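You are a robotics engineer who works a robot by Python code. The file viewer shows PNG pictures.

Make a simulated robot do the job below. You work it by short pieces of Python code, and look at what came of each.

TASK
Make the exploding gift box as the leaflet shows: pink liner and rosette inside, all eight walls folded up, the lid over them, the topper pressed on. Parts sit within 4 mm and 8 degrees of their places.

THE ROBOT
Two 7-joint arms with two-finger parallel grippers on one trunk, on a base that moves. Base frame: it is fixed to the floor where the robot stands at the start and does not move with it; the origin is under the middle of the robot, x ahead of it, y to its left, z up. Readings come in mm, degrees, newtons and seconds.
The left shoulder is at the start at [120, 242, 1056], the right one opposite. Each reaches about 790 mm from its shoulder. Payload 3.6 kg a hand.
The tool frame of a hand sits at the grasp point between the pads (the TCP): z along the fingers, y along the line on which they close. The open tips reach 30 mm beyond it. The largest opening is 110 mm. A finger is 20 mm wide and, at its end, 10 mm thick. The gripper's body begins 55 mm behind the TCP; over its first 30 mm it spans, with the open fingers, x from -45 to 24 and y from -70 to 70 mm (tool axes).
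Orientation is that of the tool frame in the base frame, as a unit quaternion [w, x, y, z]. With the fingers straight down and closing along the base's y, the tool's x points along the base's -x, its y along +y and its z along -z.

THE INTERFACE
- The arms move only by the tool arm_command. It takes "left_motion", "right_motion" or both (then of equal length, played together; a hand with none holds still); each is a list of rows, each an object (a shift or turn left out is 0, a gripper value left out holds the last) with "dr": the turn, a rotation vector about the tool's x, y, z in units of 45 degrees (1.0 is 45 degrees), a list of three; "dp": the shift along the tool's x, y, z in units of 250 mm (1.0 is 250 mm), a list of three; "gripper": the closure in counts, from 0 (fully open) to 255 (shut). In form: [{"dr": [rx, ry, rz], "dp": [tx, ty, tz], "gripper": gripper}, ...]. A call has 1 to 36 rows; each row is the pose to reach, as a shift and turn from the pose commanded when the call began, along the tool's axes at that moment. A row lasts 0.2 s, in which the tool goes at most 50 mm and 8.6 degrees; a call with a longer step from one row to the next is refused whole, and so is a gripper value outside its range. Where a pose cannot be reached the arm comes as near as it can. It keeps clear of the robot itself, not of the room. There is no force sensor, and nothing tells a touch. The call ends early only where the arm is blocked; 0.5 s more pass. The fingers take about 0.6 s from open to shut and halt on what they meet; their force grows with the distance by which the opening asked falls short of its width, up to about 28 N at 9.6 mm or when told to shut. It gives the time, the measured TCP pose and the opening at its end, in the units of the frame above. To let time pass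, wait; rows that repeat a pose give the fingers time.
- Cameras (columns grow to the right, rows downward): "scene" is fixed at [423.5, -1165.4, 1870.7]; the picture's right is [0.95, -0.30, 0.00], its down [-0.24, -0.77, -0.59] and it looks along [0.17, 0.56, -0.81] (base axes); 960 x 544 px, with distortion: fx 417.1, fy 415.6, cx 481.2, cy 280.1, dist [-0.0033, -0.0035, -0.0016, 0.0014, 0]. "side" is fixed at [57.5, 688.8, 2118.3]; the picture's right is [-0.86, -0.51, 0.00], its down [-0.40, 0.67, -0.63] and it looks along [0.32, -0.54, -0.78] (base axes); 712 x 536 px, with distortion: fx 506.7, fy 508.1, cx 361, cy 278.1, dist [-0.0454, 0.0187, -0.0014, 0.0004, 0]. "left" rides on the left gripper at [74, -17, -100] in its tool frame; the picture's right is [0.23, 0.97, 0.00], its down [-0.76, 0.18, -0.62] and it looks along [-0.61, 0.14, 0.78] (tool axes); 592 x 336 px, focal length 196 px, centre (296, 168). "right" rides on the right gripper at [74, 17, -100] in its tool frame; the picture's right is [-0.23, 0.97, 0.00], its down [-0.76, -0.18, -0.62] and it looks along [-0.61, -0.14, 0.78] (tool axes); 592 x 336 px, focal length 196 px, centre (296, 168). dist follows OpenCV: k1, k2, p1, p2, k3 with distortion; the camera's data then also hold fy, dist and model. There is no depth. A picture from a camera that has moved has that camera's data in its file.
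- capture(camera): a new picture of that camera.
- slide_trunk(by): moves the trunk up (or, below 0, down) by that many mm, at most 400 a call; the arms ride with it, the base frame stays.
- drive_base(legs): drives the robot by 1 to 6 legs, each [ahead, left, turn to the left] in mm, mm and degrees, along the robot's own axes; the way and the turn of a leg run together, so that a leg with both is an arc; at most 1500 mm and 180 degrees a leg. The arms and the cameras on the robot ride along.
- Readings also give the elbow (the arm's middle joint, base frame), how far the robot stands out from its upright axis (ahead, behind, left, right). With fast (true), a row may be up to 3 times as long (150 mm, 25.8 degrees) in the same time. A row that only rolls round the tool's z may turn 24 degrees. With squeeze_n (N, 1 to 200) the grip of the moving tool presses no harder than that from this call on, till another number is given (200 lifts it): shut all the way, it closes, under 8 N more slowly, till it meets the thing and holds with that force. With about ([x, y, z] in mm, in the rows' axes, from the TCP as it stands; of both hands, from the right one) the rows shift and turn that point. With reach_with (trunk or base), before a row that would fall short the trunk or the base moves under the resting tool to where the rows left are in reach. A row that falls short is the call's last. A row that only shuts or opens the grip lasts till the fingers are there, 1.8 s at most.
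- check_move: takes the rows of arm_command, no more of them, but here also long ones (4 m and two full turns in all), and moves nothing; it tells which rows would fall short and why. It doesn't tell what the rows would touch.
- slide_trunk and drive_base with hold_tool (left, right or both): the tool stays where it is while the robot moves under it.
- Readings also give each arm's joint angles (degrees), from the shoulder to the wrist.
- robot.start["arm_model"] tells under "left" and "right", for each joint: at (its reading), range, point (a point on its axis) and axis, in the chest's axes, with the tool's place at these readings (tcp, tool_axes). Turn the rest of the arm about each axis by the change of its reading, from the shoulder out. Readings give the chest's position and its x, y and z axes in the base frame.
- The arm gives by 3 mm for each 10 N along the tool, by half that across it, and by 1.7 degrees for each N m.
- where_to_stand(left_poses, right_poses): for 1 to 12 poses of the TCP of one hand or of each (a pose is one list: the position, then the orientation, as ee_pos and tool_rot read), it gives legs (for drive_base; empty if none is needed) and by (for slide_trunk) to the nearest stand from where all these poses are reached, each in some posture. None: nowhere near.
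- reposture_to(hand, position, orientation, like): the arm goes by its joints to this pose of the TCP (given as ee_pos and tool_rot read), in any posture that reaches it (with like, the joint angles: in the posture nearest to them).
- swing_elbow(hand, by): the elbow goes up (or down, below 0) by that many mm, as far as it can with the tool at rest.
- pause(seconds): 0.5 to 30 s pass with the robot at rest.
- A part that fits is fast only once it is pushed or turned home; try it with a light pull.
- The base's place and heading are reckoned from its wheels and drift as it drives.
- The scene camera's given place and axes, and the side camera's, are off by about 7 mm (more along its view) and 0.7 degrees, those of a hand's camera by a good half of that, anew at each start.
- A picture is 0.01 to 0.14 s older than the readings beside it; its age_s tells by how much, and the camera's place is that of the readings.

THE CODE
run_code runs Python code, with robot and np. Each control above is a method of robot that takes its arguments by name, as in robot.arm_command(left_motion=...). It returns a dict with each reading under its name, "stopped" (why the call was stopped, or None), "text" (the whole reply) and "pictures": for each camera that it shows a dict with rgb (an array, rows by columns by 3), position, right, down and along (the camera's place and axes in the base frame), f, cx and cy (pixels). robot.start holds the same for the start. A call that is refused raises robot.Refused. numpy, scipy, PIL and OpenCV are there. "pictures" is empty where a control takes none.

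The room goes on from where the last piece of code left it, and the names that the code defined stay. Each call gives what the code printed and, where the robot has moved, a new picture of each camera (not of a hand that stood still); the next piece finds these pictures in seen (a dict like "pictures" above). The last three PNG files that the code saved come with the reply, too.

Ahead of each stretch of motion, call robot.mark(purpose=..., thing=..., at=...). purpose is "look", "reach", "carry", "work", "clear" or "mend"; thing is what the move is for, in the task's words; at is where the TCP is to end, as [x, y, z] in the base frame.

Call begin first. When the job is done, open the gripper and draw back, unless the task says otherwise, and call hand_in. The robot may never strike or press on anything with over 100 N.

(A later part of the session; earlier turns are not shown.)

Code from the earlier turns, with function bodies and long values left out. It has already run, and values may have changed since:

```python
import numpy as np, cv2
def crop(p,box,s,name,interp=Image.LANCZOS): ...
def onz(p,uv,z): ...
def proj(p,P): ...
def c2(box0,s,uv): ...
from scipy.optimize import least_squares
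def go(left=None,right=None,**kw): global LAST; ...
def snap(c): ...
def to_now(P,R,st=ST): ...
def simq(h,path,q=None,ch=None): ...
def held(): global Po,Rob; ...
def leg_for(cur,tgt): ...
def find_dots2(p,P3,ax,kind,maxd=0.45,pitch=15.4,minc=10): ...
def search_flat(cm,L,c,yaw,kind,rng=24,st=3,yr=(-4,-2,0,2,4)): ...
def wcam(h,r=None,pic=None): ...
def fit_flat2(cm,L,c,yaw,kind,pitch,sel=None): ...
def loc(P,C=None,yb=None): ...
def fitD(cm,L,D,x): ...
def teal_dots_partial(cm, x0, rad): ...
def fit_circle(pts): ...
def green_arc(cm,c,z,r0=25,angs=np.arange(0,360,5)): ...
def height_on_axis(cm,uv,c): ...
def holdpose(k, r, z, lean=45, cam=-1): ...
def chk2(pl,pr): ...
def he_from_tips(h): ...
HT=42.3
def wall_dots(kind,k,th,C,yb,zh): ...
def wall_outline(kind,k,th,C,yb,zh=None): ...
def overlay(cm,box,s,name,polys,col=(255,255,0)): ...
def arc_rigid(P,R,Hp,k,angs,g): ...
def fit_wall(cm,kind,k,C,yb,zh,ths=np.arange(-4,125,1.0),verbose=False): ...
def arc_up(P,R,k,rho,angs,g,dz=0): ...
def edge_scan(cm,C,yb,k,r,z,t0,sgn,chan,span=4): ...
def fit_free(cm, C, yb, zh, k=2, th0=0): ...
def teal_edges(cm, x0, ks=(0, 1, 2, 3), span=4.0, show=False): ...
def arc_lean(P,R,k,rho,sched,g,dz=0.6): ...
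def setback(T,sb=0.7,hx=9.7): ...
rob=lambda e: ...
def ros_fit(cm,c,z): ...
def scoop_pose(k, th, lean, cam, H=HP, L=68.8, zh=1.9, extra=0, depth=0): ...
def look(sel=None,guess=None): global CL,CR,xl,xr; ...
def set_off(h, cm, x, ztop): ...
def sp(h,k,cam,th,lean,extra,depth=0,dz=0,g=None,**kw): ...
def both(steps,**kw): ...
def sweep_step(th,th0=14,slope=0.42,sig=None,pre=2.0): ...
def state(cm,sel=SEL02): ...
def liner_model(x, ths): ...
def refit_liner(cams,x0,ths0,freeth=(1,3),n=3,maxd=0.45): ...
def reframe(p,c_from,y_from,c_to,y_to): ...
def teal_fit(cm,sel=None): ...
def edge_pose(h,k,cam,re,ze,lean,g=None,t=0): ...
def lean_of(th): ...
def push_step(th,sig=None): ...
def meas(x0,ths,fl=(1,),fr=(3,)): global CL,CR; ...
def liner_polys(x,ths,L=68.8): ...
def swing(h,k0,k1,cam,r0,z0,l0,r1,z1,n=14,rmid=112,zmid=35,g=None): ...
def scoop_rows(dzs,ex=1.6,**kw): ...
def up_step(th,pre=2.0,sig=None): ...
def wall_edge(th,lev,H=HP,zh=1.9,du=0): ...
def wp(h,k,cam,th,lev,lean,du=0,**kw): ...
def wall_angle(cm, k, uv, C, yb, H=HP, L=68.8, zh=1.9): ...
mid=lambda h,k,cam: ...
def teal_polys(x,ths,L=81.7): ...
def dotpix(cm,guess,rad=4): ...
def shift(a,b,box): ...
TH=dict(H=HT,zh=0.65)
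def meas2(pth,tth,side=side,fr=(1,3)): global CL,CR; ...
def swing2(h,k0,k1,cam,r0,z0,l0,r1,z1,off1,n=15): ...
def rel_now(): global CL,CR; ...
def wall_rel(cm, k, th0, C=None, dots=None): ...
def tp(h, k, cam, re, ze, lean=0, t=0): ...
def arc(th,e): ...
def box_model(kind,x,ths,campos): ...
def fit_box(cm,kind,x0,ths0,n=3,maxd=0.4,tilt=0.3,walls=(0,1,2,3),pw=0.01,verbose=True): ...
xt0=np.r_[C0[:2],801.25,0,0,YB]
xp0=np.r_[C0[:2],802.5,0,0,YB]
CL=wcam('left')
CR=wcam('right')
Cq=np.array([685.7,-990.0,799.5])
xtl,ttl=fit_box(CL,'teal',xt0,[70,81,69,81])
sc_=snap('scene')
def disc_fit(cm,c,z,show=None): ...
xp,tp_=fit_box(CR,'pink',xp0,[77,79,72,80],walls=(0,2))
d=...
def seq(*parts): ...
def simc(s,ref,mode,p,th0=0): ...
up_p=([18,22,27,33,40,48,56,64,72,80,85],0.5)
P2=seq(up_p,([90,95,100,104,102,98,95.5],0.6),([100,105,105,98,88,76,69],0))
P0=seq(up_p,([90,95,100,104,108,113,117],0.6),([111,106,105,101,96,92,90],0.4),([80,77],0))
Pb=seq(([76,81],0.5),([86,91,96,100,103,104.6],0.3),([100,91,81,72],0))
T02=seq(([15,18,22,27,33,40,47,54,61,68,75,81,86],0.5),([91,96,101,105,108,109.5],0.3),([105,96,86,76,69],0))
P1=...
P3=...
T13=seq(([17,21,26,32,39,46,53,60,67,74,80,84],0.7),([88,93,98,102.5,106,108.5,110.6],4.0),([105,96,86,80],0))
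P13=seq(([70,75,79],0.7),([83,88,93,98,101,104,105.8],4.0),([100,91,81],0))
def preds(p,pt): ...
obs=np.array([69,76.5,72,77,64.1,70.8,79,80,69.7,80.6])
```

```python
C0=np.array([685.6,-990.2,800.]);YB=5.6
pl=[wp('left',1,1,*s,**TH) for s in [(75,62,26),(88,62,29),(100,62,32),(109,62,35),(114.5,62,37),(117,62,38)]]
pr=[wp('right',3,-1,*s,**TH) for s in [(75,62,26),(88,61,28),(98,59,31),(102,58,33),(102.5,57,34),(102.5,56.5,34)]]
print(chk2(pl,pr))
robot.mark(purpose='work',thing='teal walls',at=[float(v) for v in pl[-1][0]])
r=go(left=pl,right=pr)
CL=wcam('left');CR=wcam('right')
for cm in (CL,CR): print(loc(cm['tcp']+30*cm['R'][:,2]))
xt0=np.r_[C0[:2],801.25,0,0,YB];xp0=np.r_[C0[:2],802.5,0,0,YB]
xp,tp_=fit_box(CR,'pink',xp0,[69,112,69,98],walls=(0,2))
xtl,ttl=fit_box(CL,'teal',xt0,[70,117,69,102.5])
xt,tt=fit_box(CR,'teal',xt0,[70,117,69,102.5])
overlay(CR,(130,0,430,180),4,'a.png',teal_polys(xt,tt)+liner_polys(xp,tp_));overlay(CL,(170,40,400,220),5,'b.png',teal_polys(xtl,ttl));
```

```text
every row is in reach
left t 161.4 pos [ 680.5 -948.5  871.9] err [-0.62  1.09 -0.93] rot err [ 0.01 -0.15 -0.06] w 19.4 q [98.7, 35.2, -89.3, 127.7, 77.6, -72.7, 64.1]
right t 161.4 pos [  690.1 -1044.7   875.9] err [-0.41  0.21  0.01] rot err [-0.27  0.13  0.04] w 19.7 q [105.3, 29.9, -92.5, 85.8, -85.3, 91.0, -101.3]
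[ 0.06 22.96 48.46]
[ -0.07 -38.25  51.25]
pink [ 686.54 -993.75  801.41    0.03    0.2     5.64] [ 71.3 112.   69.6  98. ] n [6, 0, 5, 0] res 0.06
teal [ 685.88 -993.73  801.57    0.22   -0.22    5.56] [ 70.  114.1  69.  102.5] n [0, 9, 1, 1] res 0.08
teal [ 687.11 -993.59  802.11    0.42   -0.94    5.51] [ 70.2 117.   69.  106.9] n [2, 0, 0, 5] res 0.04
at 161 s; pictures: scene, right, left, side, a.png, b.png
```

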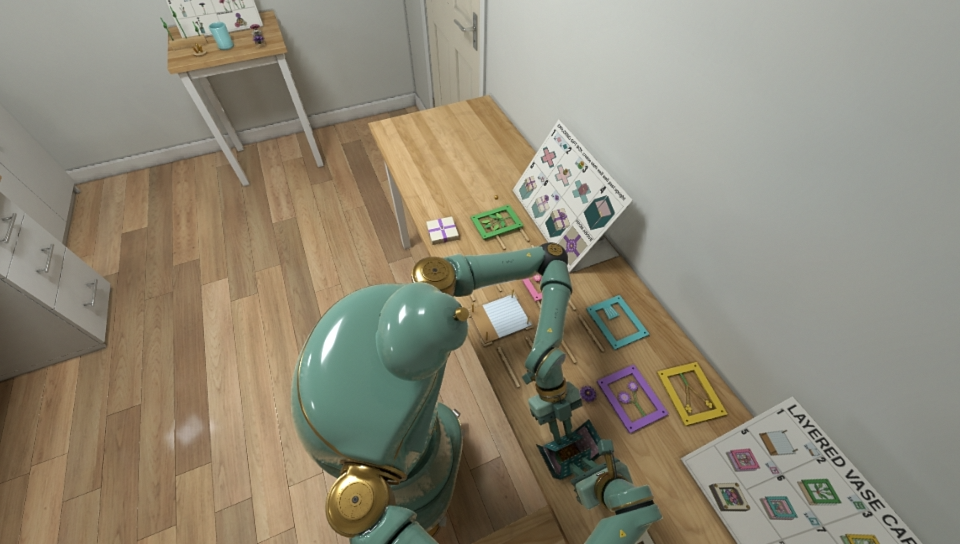

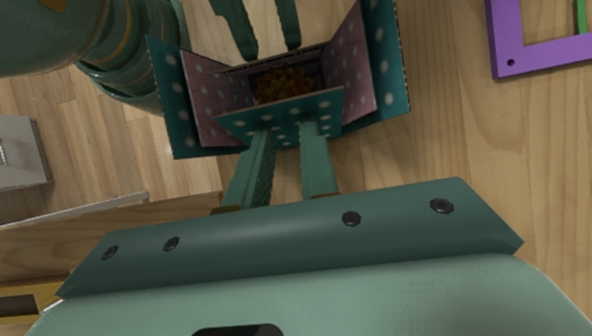

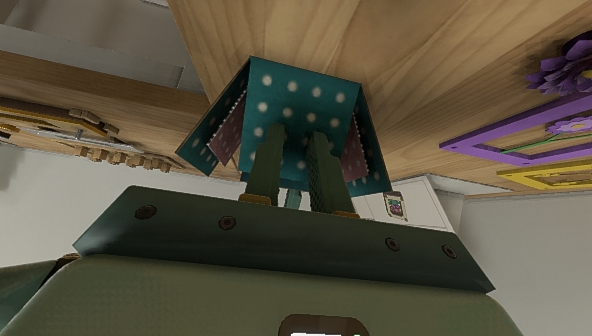

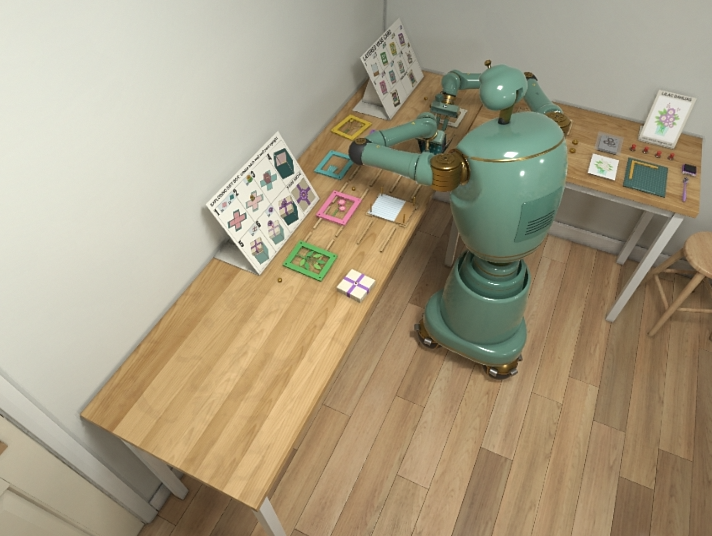

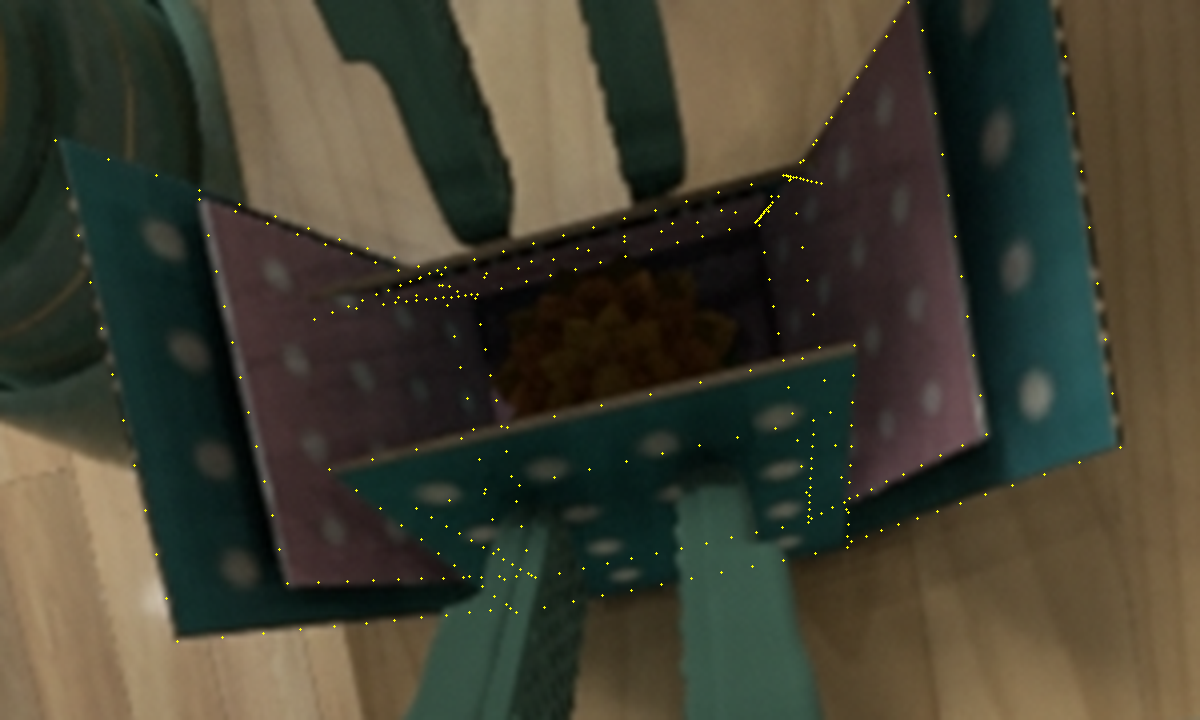

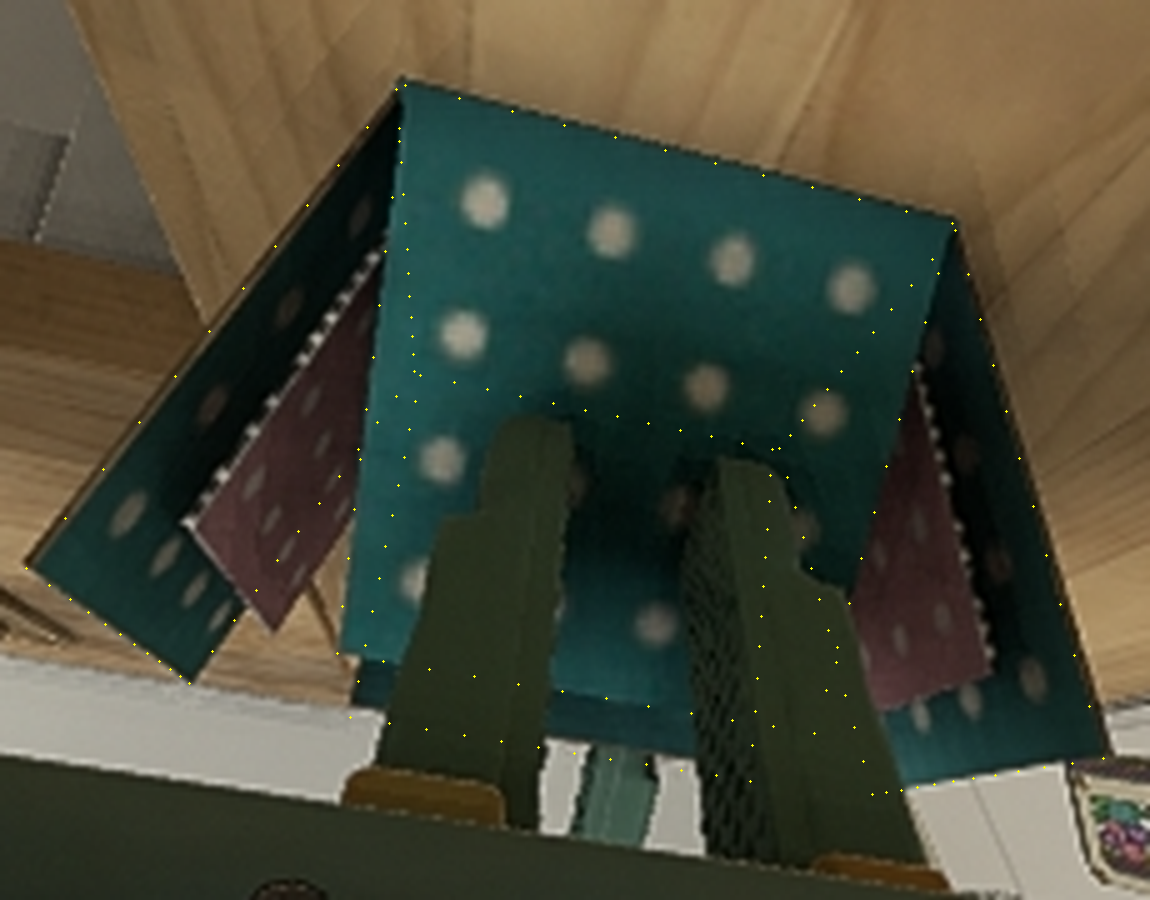

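```python
C0=np.array([686.1,-993.7,800.])
pl=[wp('left',1,1,*s,**TH) for s in [(114,62,38),(114,62,38),(115.5,62,38),(117.3,62,38)]]
pr=[wp('right',3,-1,*s,**TH) for s in [(106,51,34),(104.5,45,34),(103,41,34),(102.5,40,34)]]
print(chk2(pl,pr))
robot.mark(purpose='work',thing='teal walls',at=[float(v) for v in pl[-1][0]])
r=go(left=pl,right=pr)
def meas3(tth,pth,pw=(0,2)):
    global CL,CR
    CL=wcam('left');CR=wcam('right')
    for cm in (CL,CR): print('tip',loc(cm['tcp']+30*cm['R'][:,2]))
    xt0=np.r_[C0[:2],801.25,0,0,YB];xp0=np.r_[C0[:2],802.5,0,0,YB];o={}
    for nm,cm,kind,x0,th,w in (('p',CR,'pink',xp0,pth,pw),('tl',CL,'teal',xt0,tth,(0,1,2,3)),('tr',CR,'teal',xt0,tth,(0,1,2,3))):
        try: o[nm]=fit_box(cm,kind,x0,th,walls=w)
        except Exception as e: print(nm,'no fit');o[nm]=(x0,np.array(th,float))
    overlay(CR,(130,0,430,180),4,'a.png',teal_polys(*o['tr'])+liner_polys(*o['p']));overlay(CL,(170,40,400,220),5,'b.png',teal_polys(*o['tl']));return o
o=meas3([70,117,69,102.5],[69,112,68,98])
```

```text
every row is in reach
left t 162.5 pos [ 680.9 -953.8  872.5] err [-0.75 -0.42 -0.19] rot err [ 0.09 -0.22 -0.04] w 19.4 q [98.9, 34.4, -89.2, 126.9, 77.8, -72.8, 64.2]
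right t 162.5 pos [  690.6 -1050.9   860. ] err [-0.76  1.06  0.22] rot err [-0.27  0.13  0.04] w 19.7 q [103.7, 30.2, -93.1, 84.4, -85.7, 90.2, -103.1]
tip [-0.91 21.94 49.29]
tip [ -1.16 -41.89  35.5 ]
pink [ 685.95 -996.34  803.01   -0.18   -0.16    5.77] [ 70.4 112.   68.9  98. ] n [4, 0, 4, 0] res 0.06
teal [ 686.06 -996.11  801.94   -0.27   -0.56    6.43] [ 70.  116.8  69.2 103.5] n [0, 9, 1, 1] res 0.06
teal [ 685.64 -995.79  803.07    0.47   -0.38    5.73] [ 70.  117.   69.  106.9] n [2, 0, 0, 10] res 0.08
at 163 s; pictures: scene, right, left, side, a.png, b.png
```

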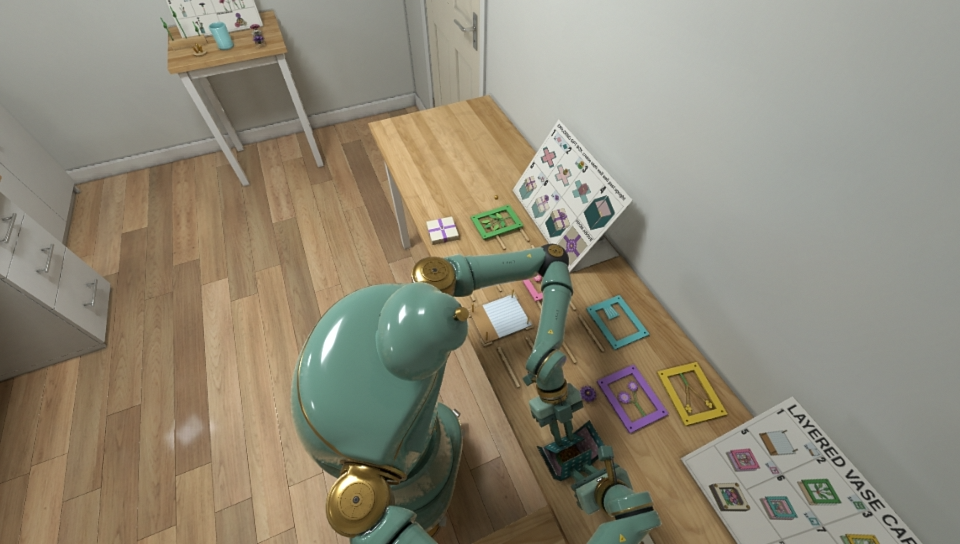

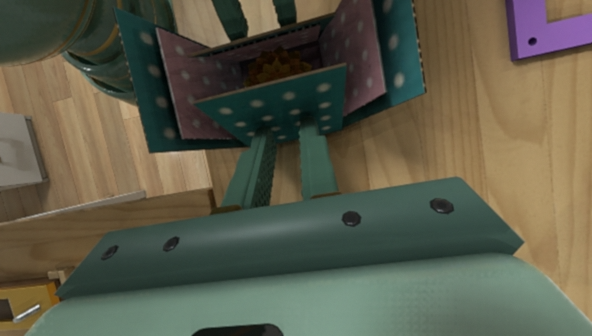

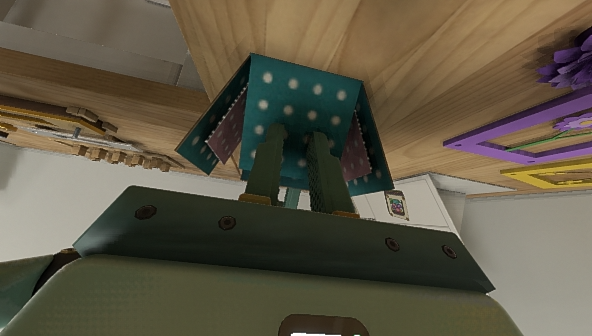

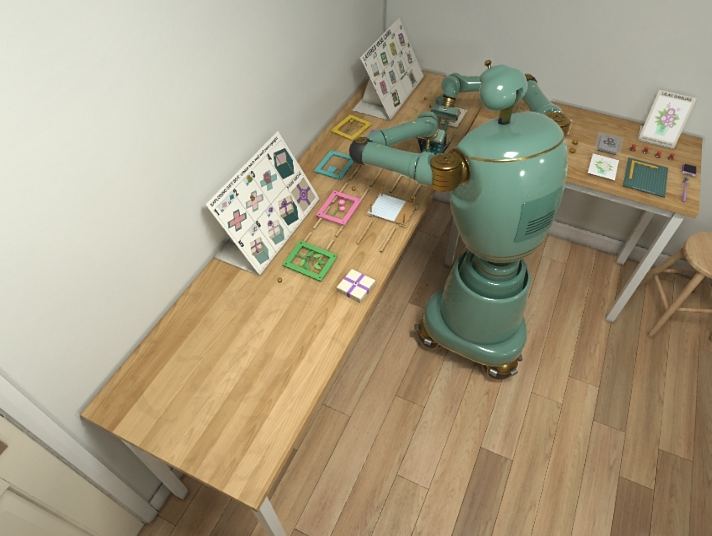

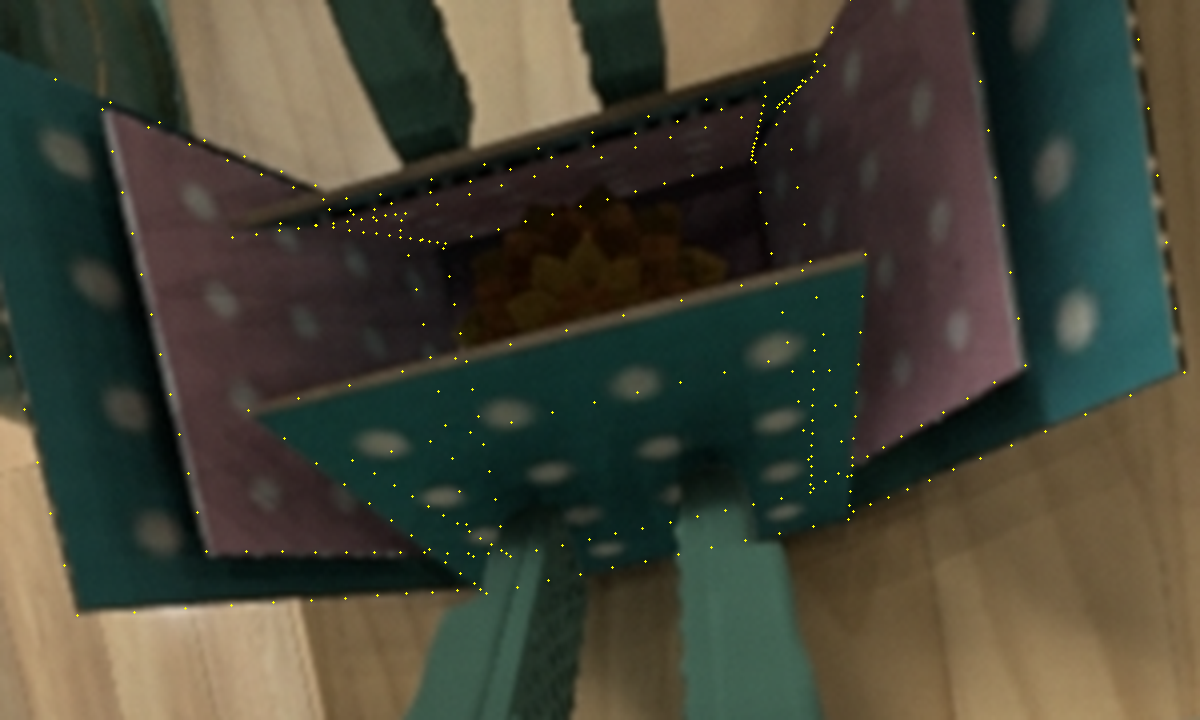

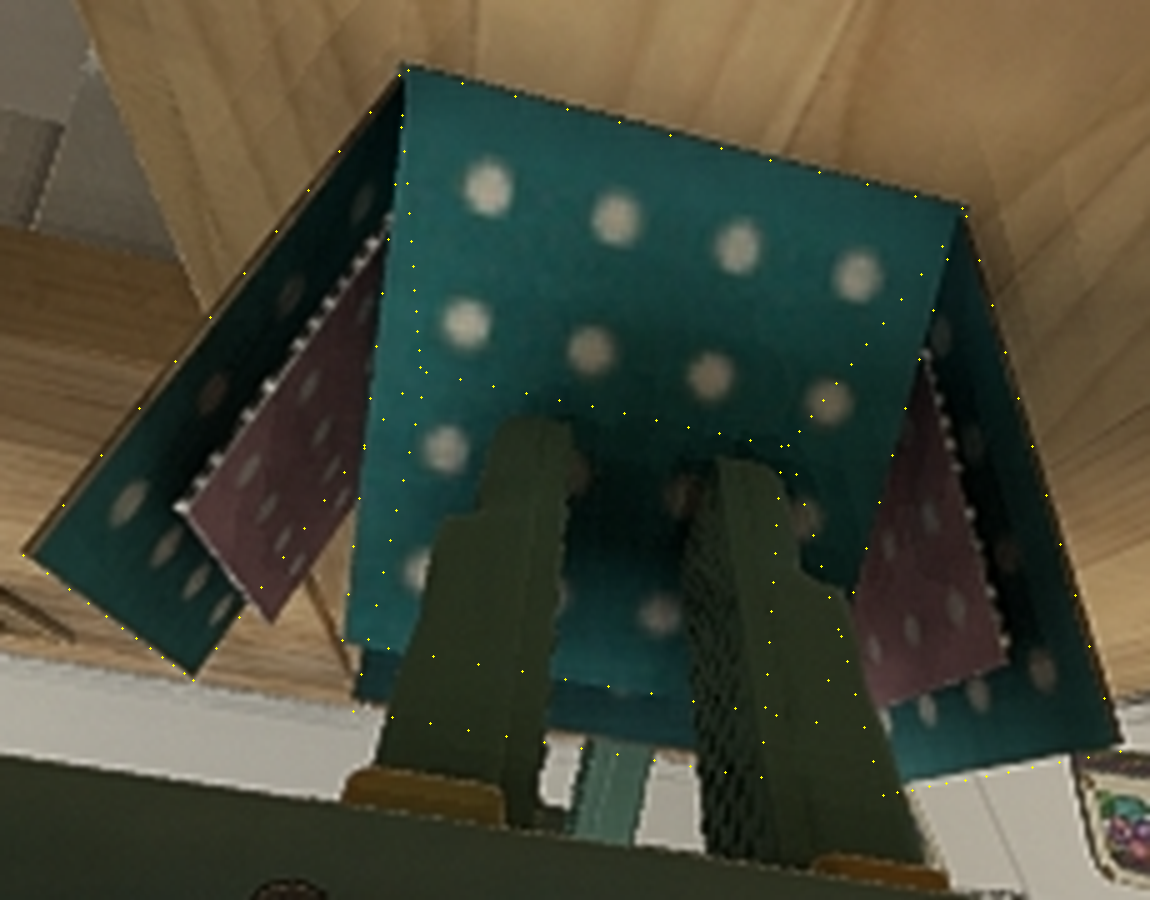

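```python
r=robot.pause(seconds=2.0)
C0=np.array([686.0,-995.5,800.])
pl=[wp('left',1,1,*s,**TH) for s in [(114,58,37),(111,51,36),(108.5,45,35),(106.5,41,34),(105,39,34,1),(104,38,34,2)]]
pr=[wp('right',3,-1,*s,**TH) for s in [(107,45,34),(109,52,35),(111,58,36),(113.5,61.5,37),(115.5,62,38,-1),(117,62,38,-2)]]
print(chk2(pl,pr))
robot.mark(purpose='work',thing='teal walls',at=[float(v) for v in pr[-1][0]])
r=go(left=pl,right=pr)
C0=np.array([686.0,-992.5,800.])
o=meas3([70,105.5,69,116],[69,101,68,111])
```

```text
every row is in reach
left t 166.1 pos [ 678.8 -933.   857.2] err [-0.8   2.28  1.09] rot err [ 0.02 -0.24 -0.02] w 19.4 q [99.2, 35.7, -91.1, 128.4, 80.3, -74.9, 64.5]
right t 166.1 pos [  690.  -1035.3   873.8] err [ 0.71 -1.68 -0.53] rot err [-0.15 -0.16 -0.17] w 19.8 q [102.8, 30.1, -90.7, 85.4, -83.0, 89.9, -102.0]
tip [-1.11 42.26 33.3 ]
tip [  0.21 -25.11  50.31]
p no fit
teal [ 685.36 -983.58  801.18    0.05   -0.5     6.08] [ 70.  114.6  69.  116. ] n [0, 5, 0, 0] res 0.06
teal [ 685.58 -984.07  802.01    0.03   -0.55    5.6 ] [ 70.  105.5  69.  107.3] n [0, 0, 0, 6] res 0.06
at 166 s; pictures: scene, right, left, side, a.png, b.png
```

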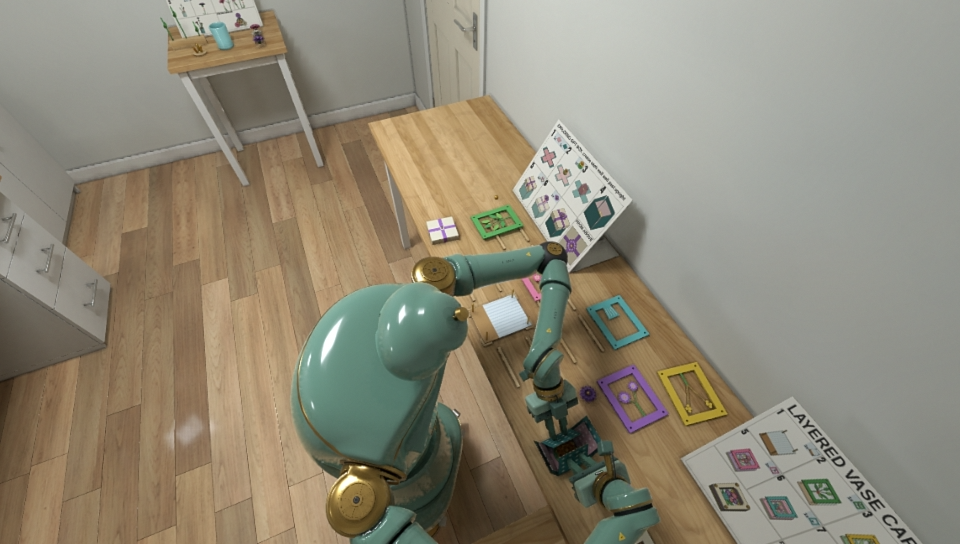

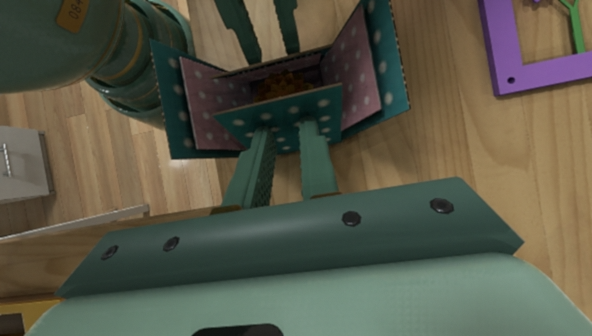

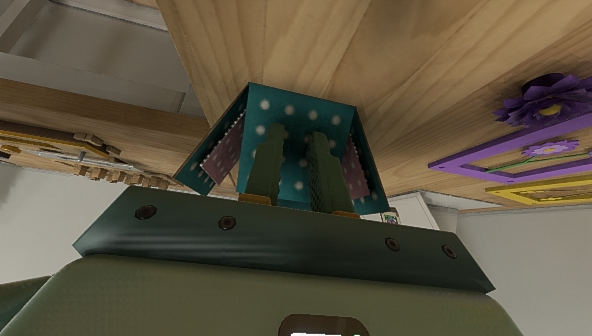

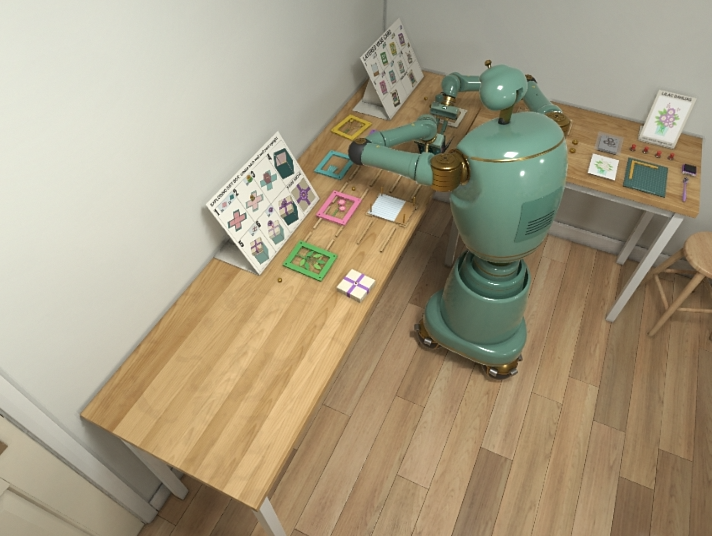

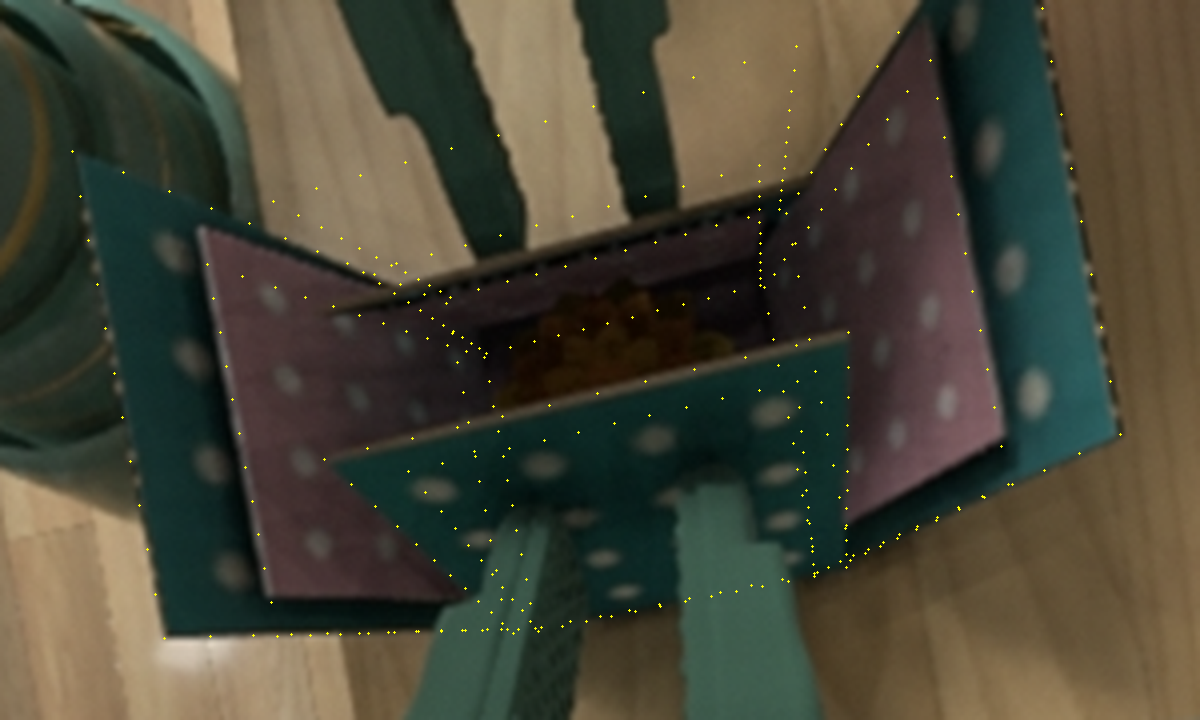

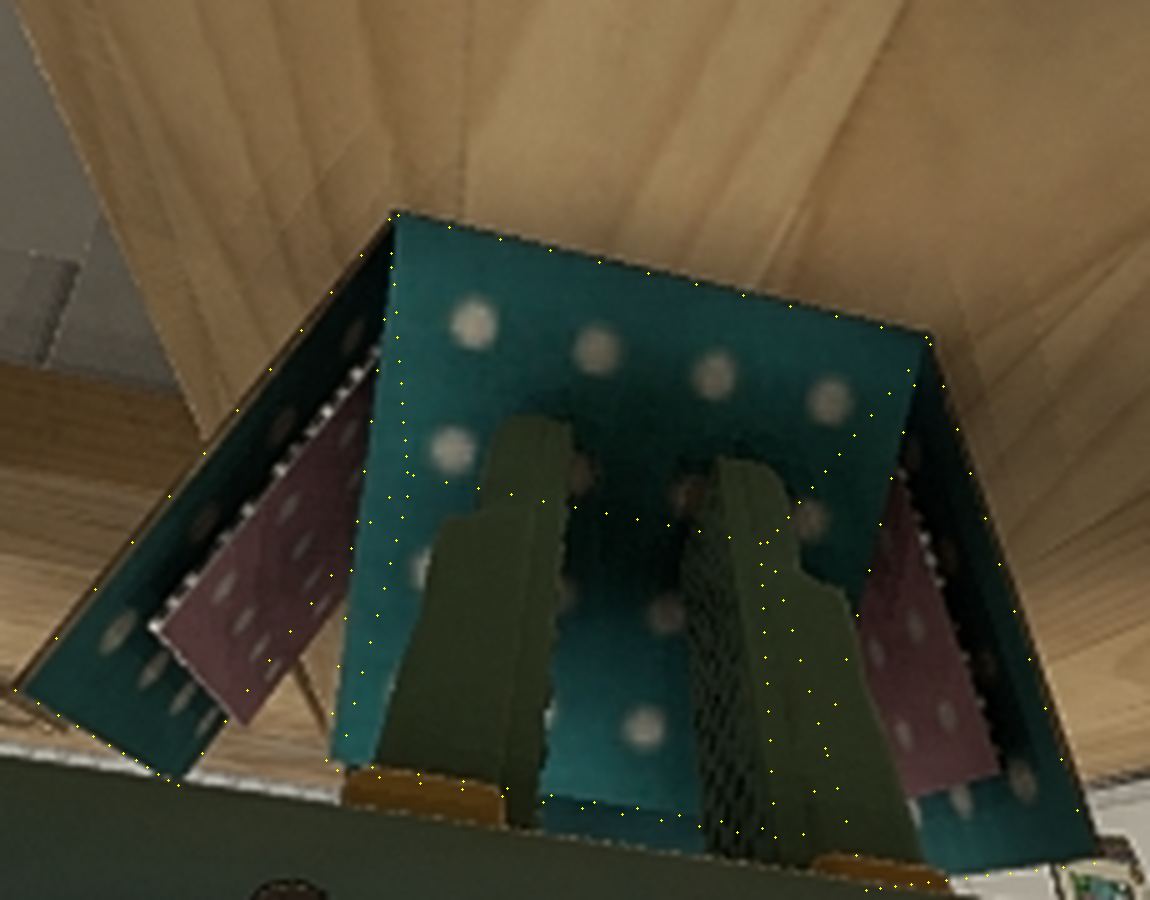

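```python
C0=np.array([685.4,-984.2,800.])
pl=[wp('left',1,1,*s,**TH) for s in [(108,37,34),(102,31,34),(100,26,34),(100.5,25,34),(101,25,34),(101.5,25,34)]]
pr=[wp('right',3,-1,*s,**TH) for s in [(105,59,36),(104,60,35),(108,61,36),(112.5,62,37),(116,62,38),(118,62,38)]]
print(chk2(pl,pr))
robot.mark(purpose='work',thing='teal walls',at=[float(v) for v in pr[-1][0]])
r=go(left=pl,right=pr)
C0=np.array([685.4,-983.2,800.])
o=meas3([70,103,69,117],[68,98,68,112])
```

```text
every row is in reach
left t 167.7 pos [ 679.8 -921.5  844.5] err [1.02 0.28 0.79] rot err [ 0.17 -0.23 -0.01] w 19.4 q [97.0, 38.0, -91.9, 130.2, 77.5, -74.2, 64.1]
right t 167.7 pos [  690.6 -1023.5   873.7] err [ 1.81 -0.15 -0.14] rot err [-0.15 -0.01 -0.11] w 19.7 q [102.5, 29.3, -90.4, 86.5, -83.1, 89.0, -99.9]
tip [-0.3  44.93 19.98]
tip [  0.5  -22.5   50.03]
pink [ 685.45 -983.    802.26   -1.01    0.11    5.67] [ 66.9  98.   65.  112. ] n [9, 0, 6, 0] res 0.1
teal [ 685.48 -987.58  801.25    0.     -0.      5.09] [ 70. 103.  69. 117.] n [0, 1, 0, 0] res 0.0
teal [ 685.15 -982.8   802.74   -0.     -0.32    5.65] [ 70.  103.   69.  117.5] n [0, 0, 0, 5] res 0.05
at 168 s; pictures: scene, right, left, side, a.png, b.png
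```

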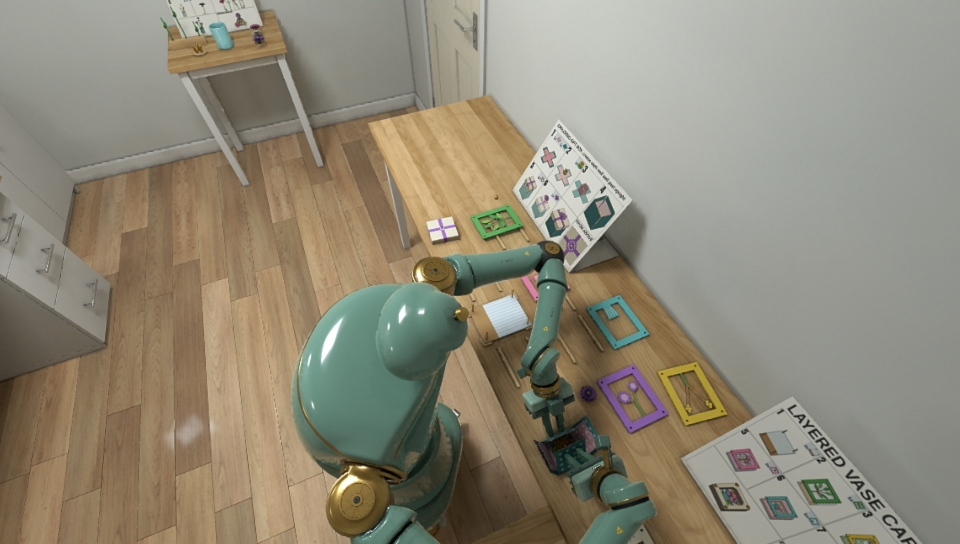

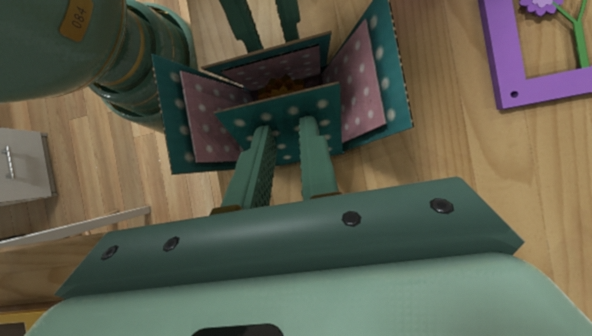

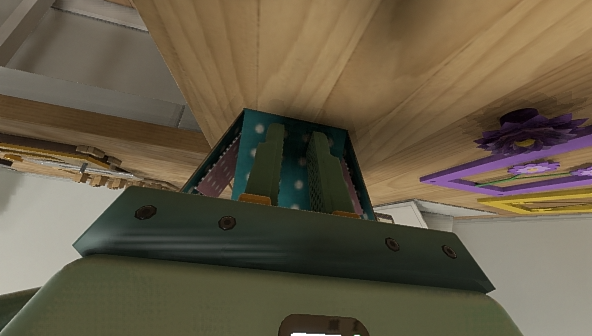

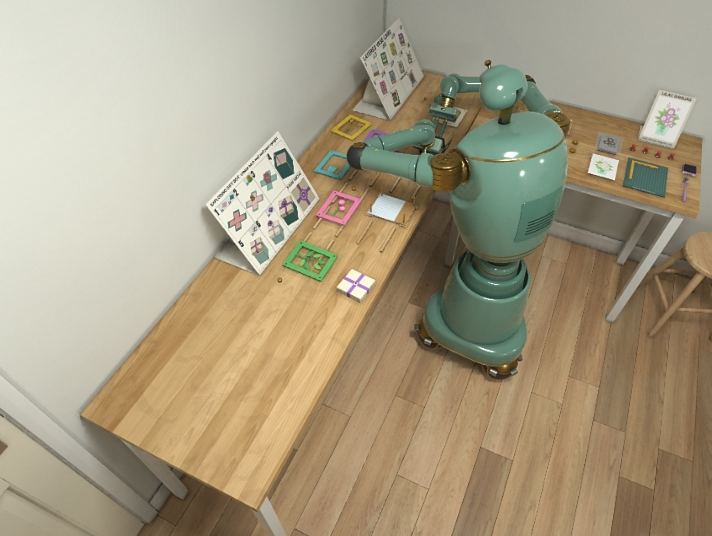

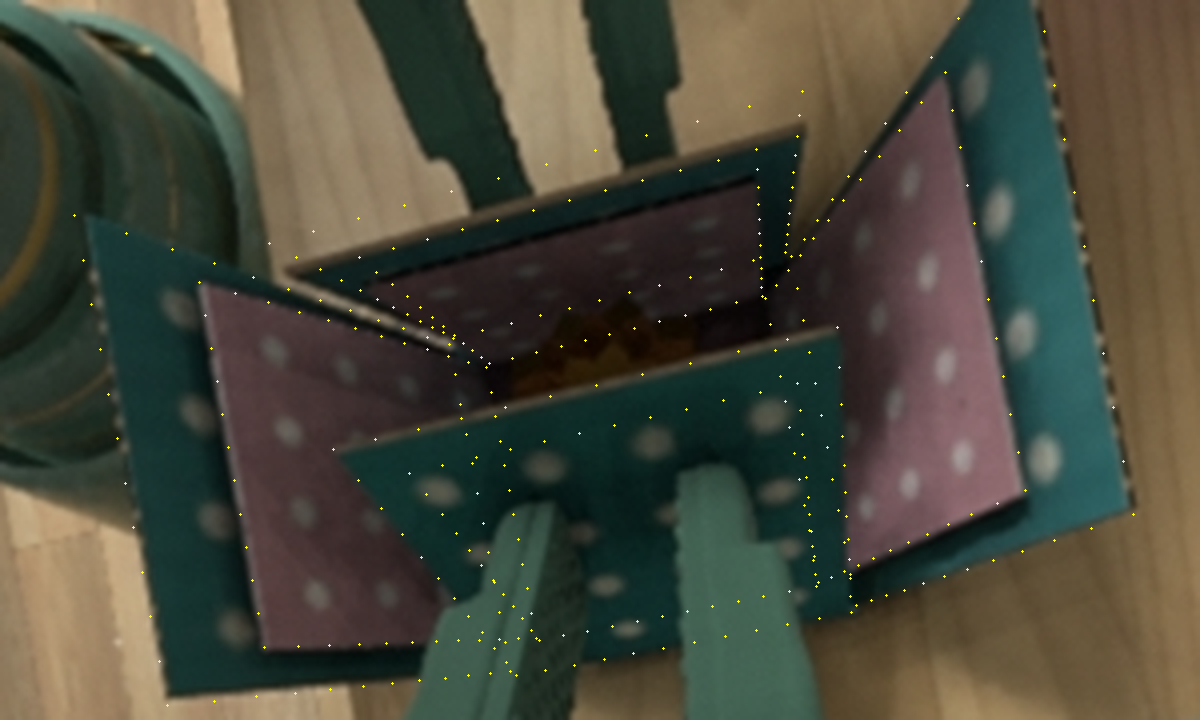

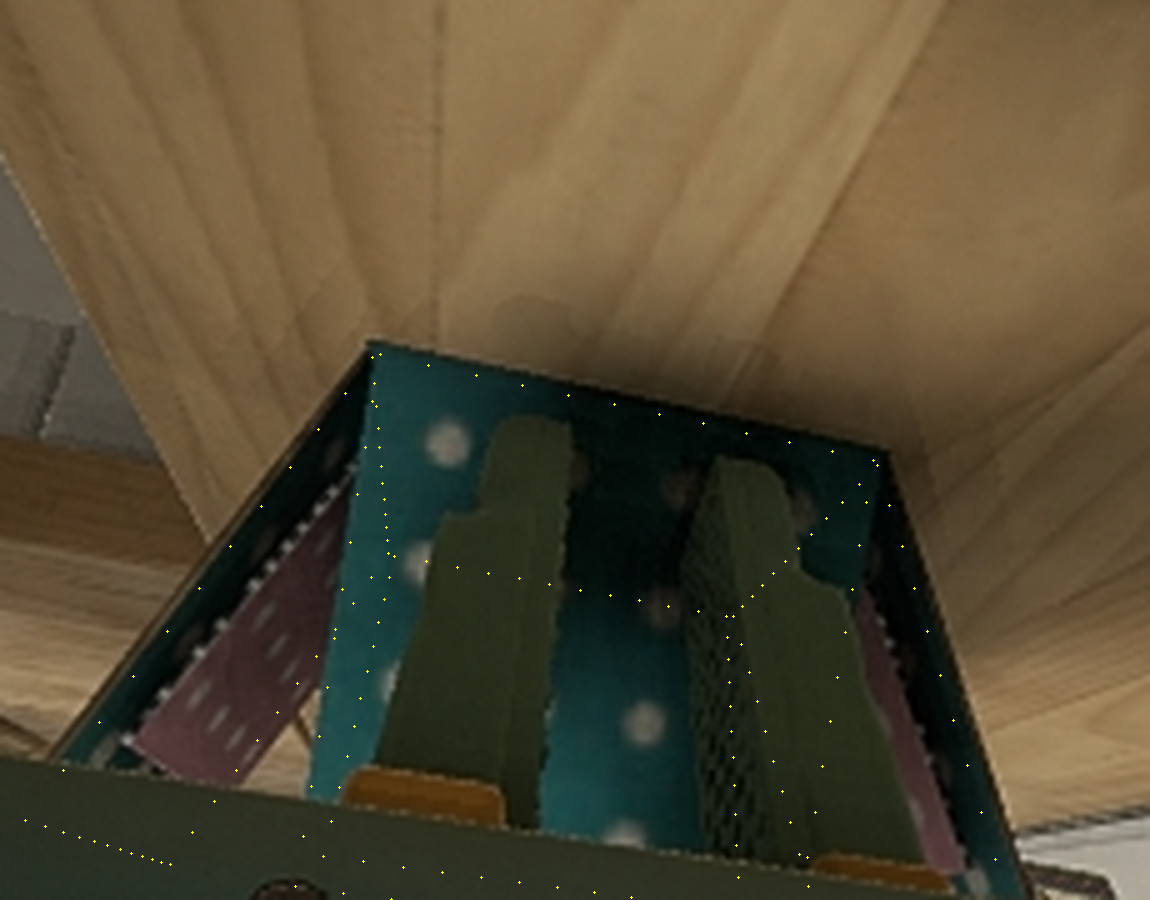

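```python
r=robot.pause(seconds=2.5)
C0=np.array([685.3,-982.9,800.])
pl=[wp('left',1,1,*s,**TH) for s in [(103,30,34),(102,40,34),(104,51,34),(108,59,35),(110.8,62,36),(110.8,62,36),(104,62,34),(95,62,31),(86,62,28),(76,62,26)]]
pr=[wp('right',3,-1,*s,**TH) for s in [(110,56,37),(103,47,35),(101,40,34),(101,37,34),(101.5,37,34),(101.5,37,34),(99,43,33),(93,51,31),(85,58,28),(76,62,26)]]
print(chk2(pl,pr))
r=go(left=pl,right=pr)
o=meas3([70,88,69,89],[68,84,67,85])
xp=o['p'][0];d=disc_fit(CR,xp[:2]+[-1,0],xp[2]+1);print(d,None if d is None else loc(np.r_[d[0],0],np.r_[xp[:2],0],xp[5]))
sc_=snap('scene');crop(sc_,(525,405,615,490),11,'c.png');
```

```text
every row is in reach
left t 172.7 pos [ 675.4 -904.   881.8] err [-1.62 -0.47 -0.57] rot err [-0.11  0.01 -0.11] w 19.4 q [107.2, 37.2, -91.6, 130.4, 95.9, -81.4, 65.2]
right t 172.7 pos [  693.3 -1062.    882.8] err [ 0.72 -0.23 -1.07] rot err [-0.14  0.05 -0.09] w 19.7 q [109.4, 29.7, -95.1, 86.5, -90.3, 93.0, -99.9]
tip [-1.78 66.21 54.94]
tip [ -0.13 -67.17  56.19]
pink [ 685.34 -984.36  802.22   -0.2    -0.02    5.74] [67.4 84.  64.8 85. ] n [9, 0, 13, 0] res 0.06
teal [ 683.67 -984.77  801.07   -0.     -0.      5.21] [70.  87.9 69.  89. ] n [0, 2, 0, 0] res 0.0
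tr no fit
(array([ 684.16, -983.13]), 30, 0.16) [-1.06  1.35  0.  ]
at 173 s; pictures: scene, right, left, side, a.png, b.png, c.png
```

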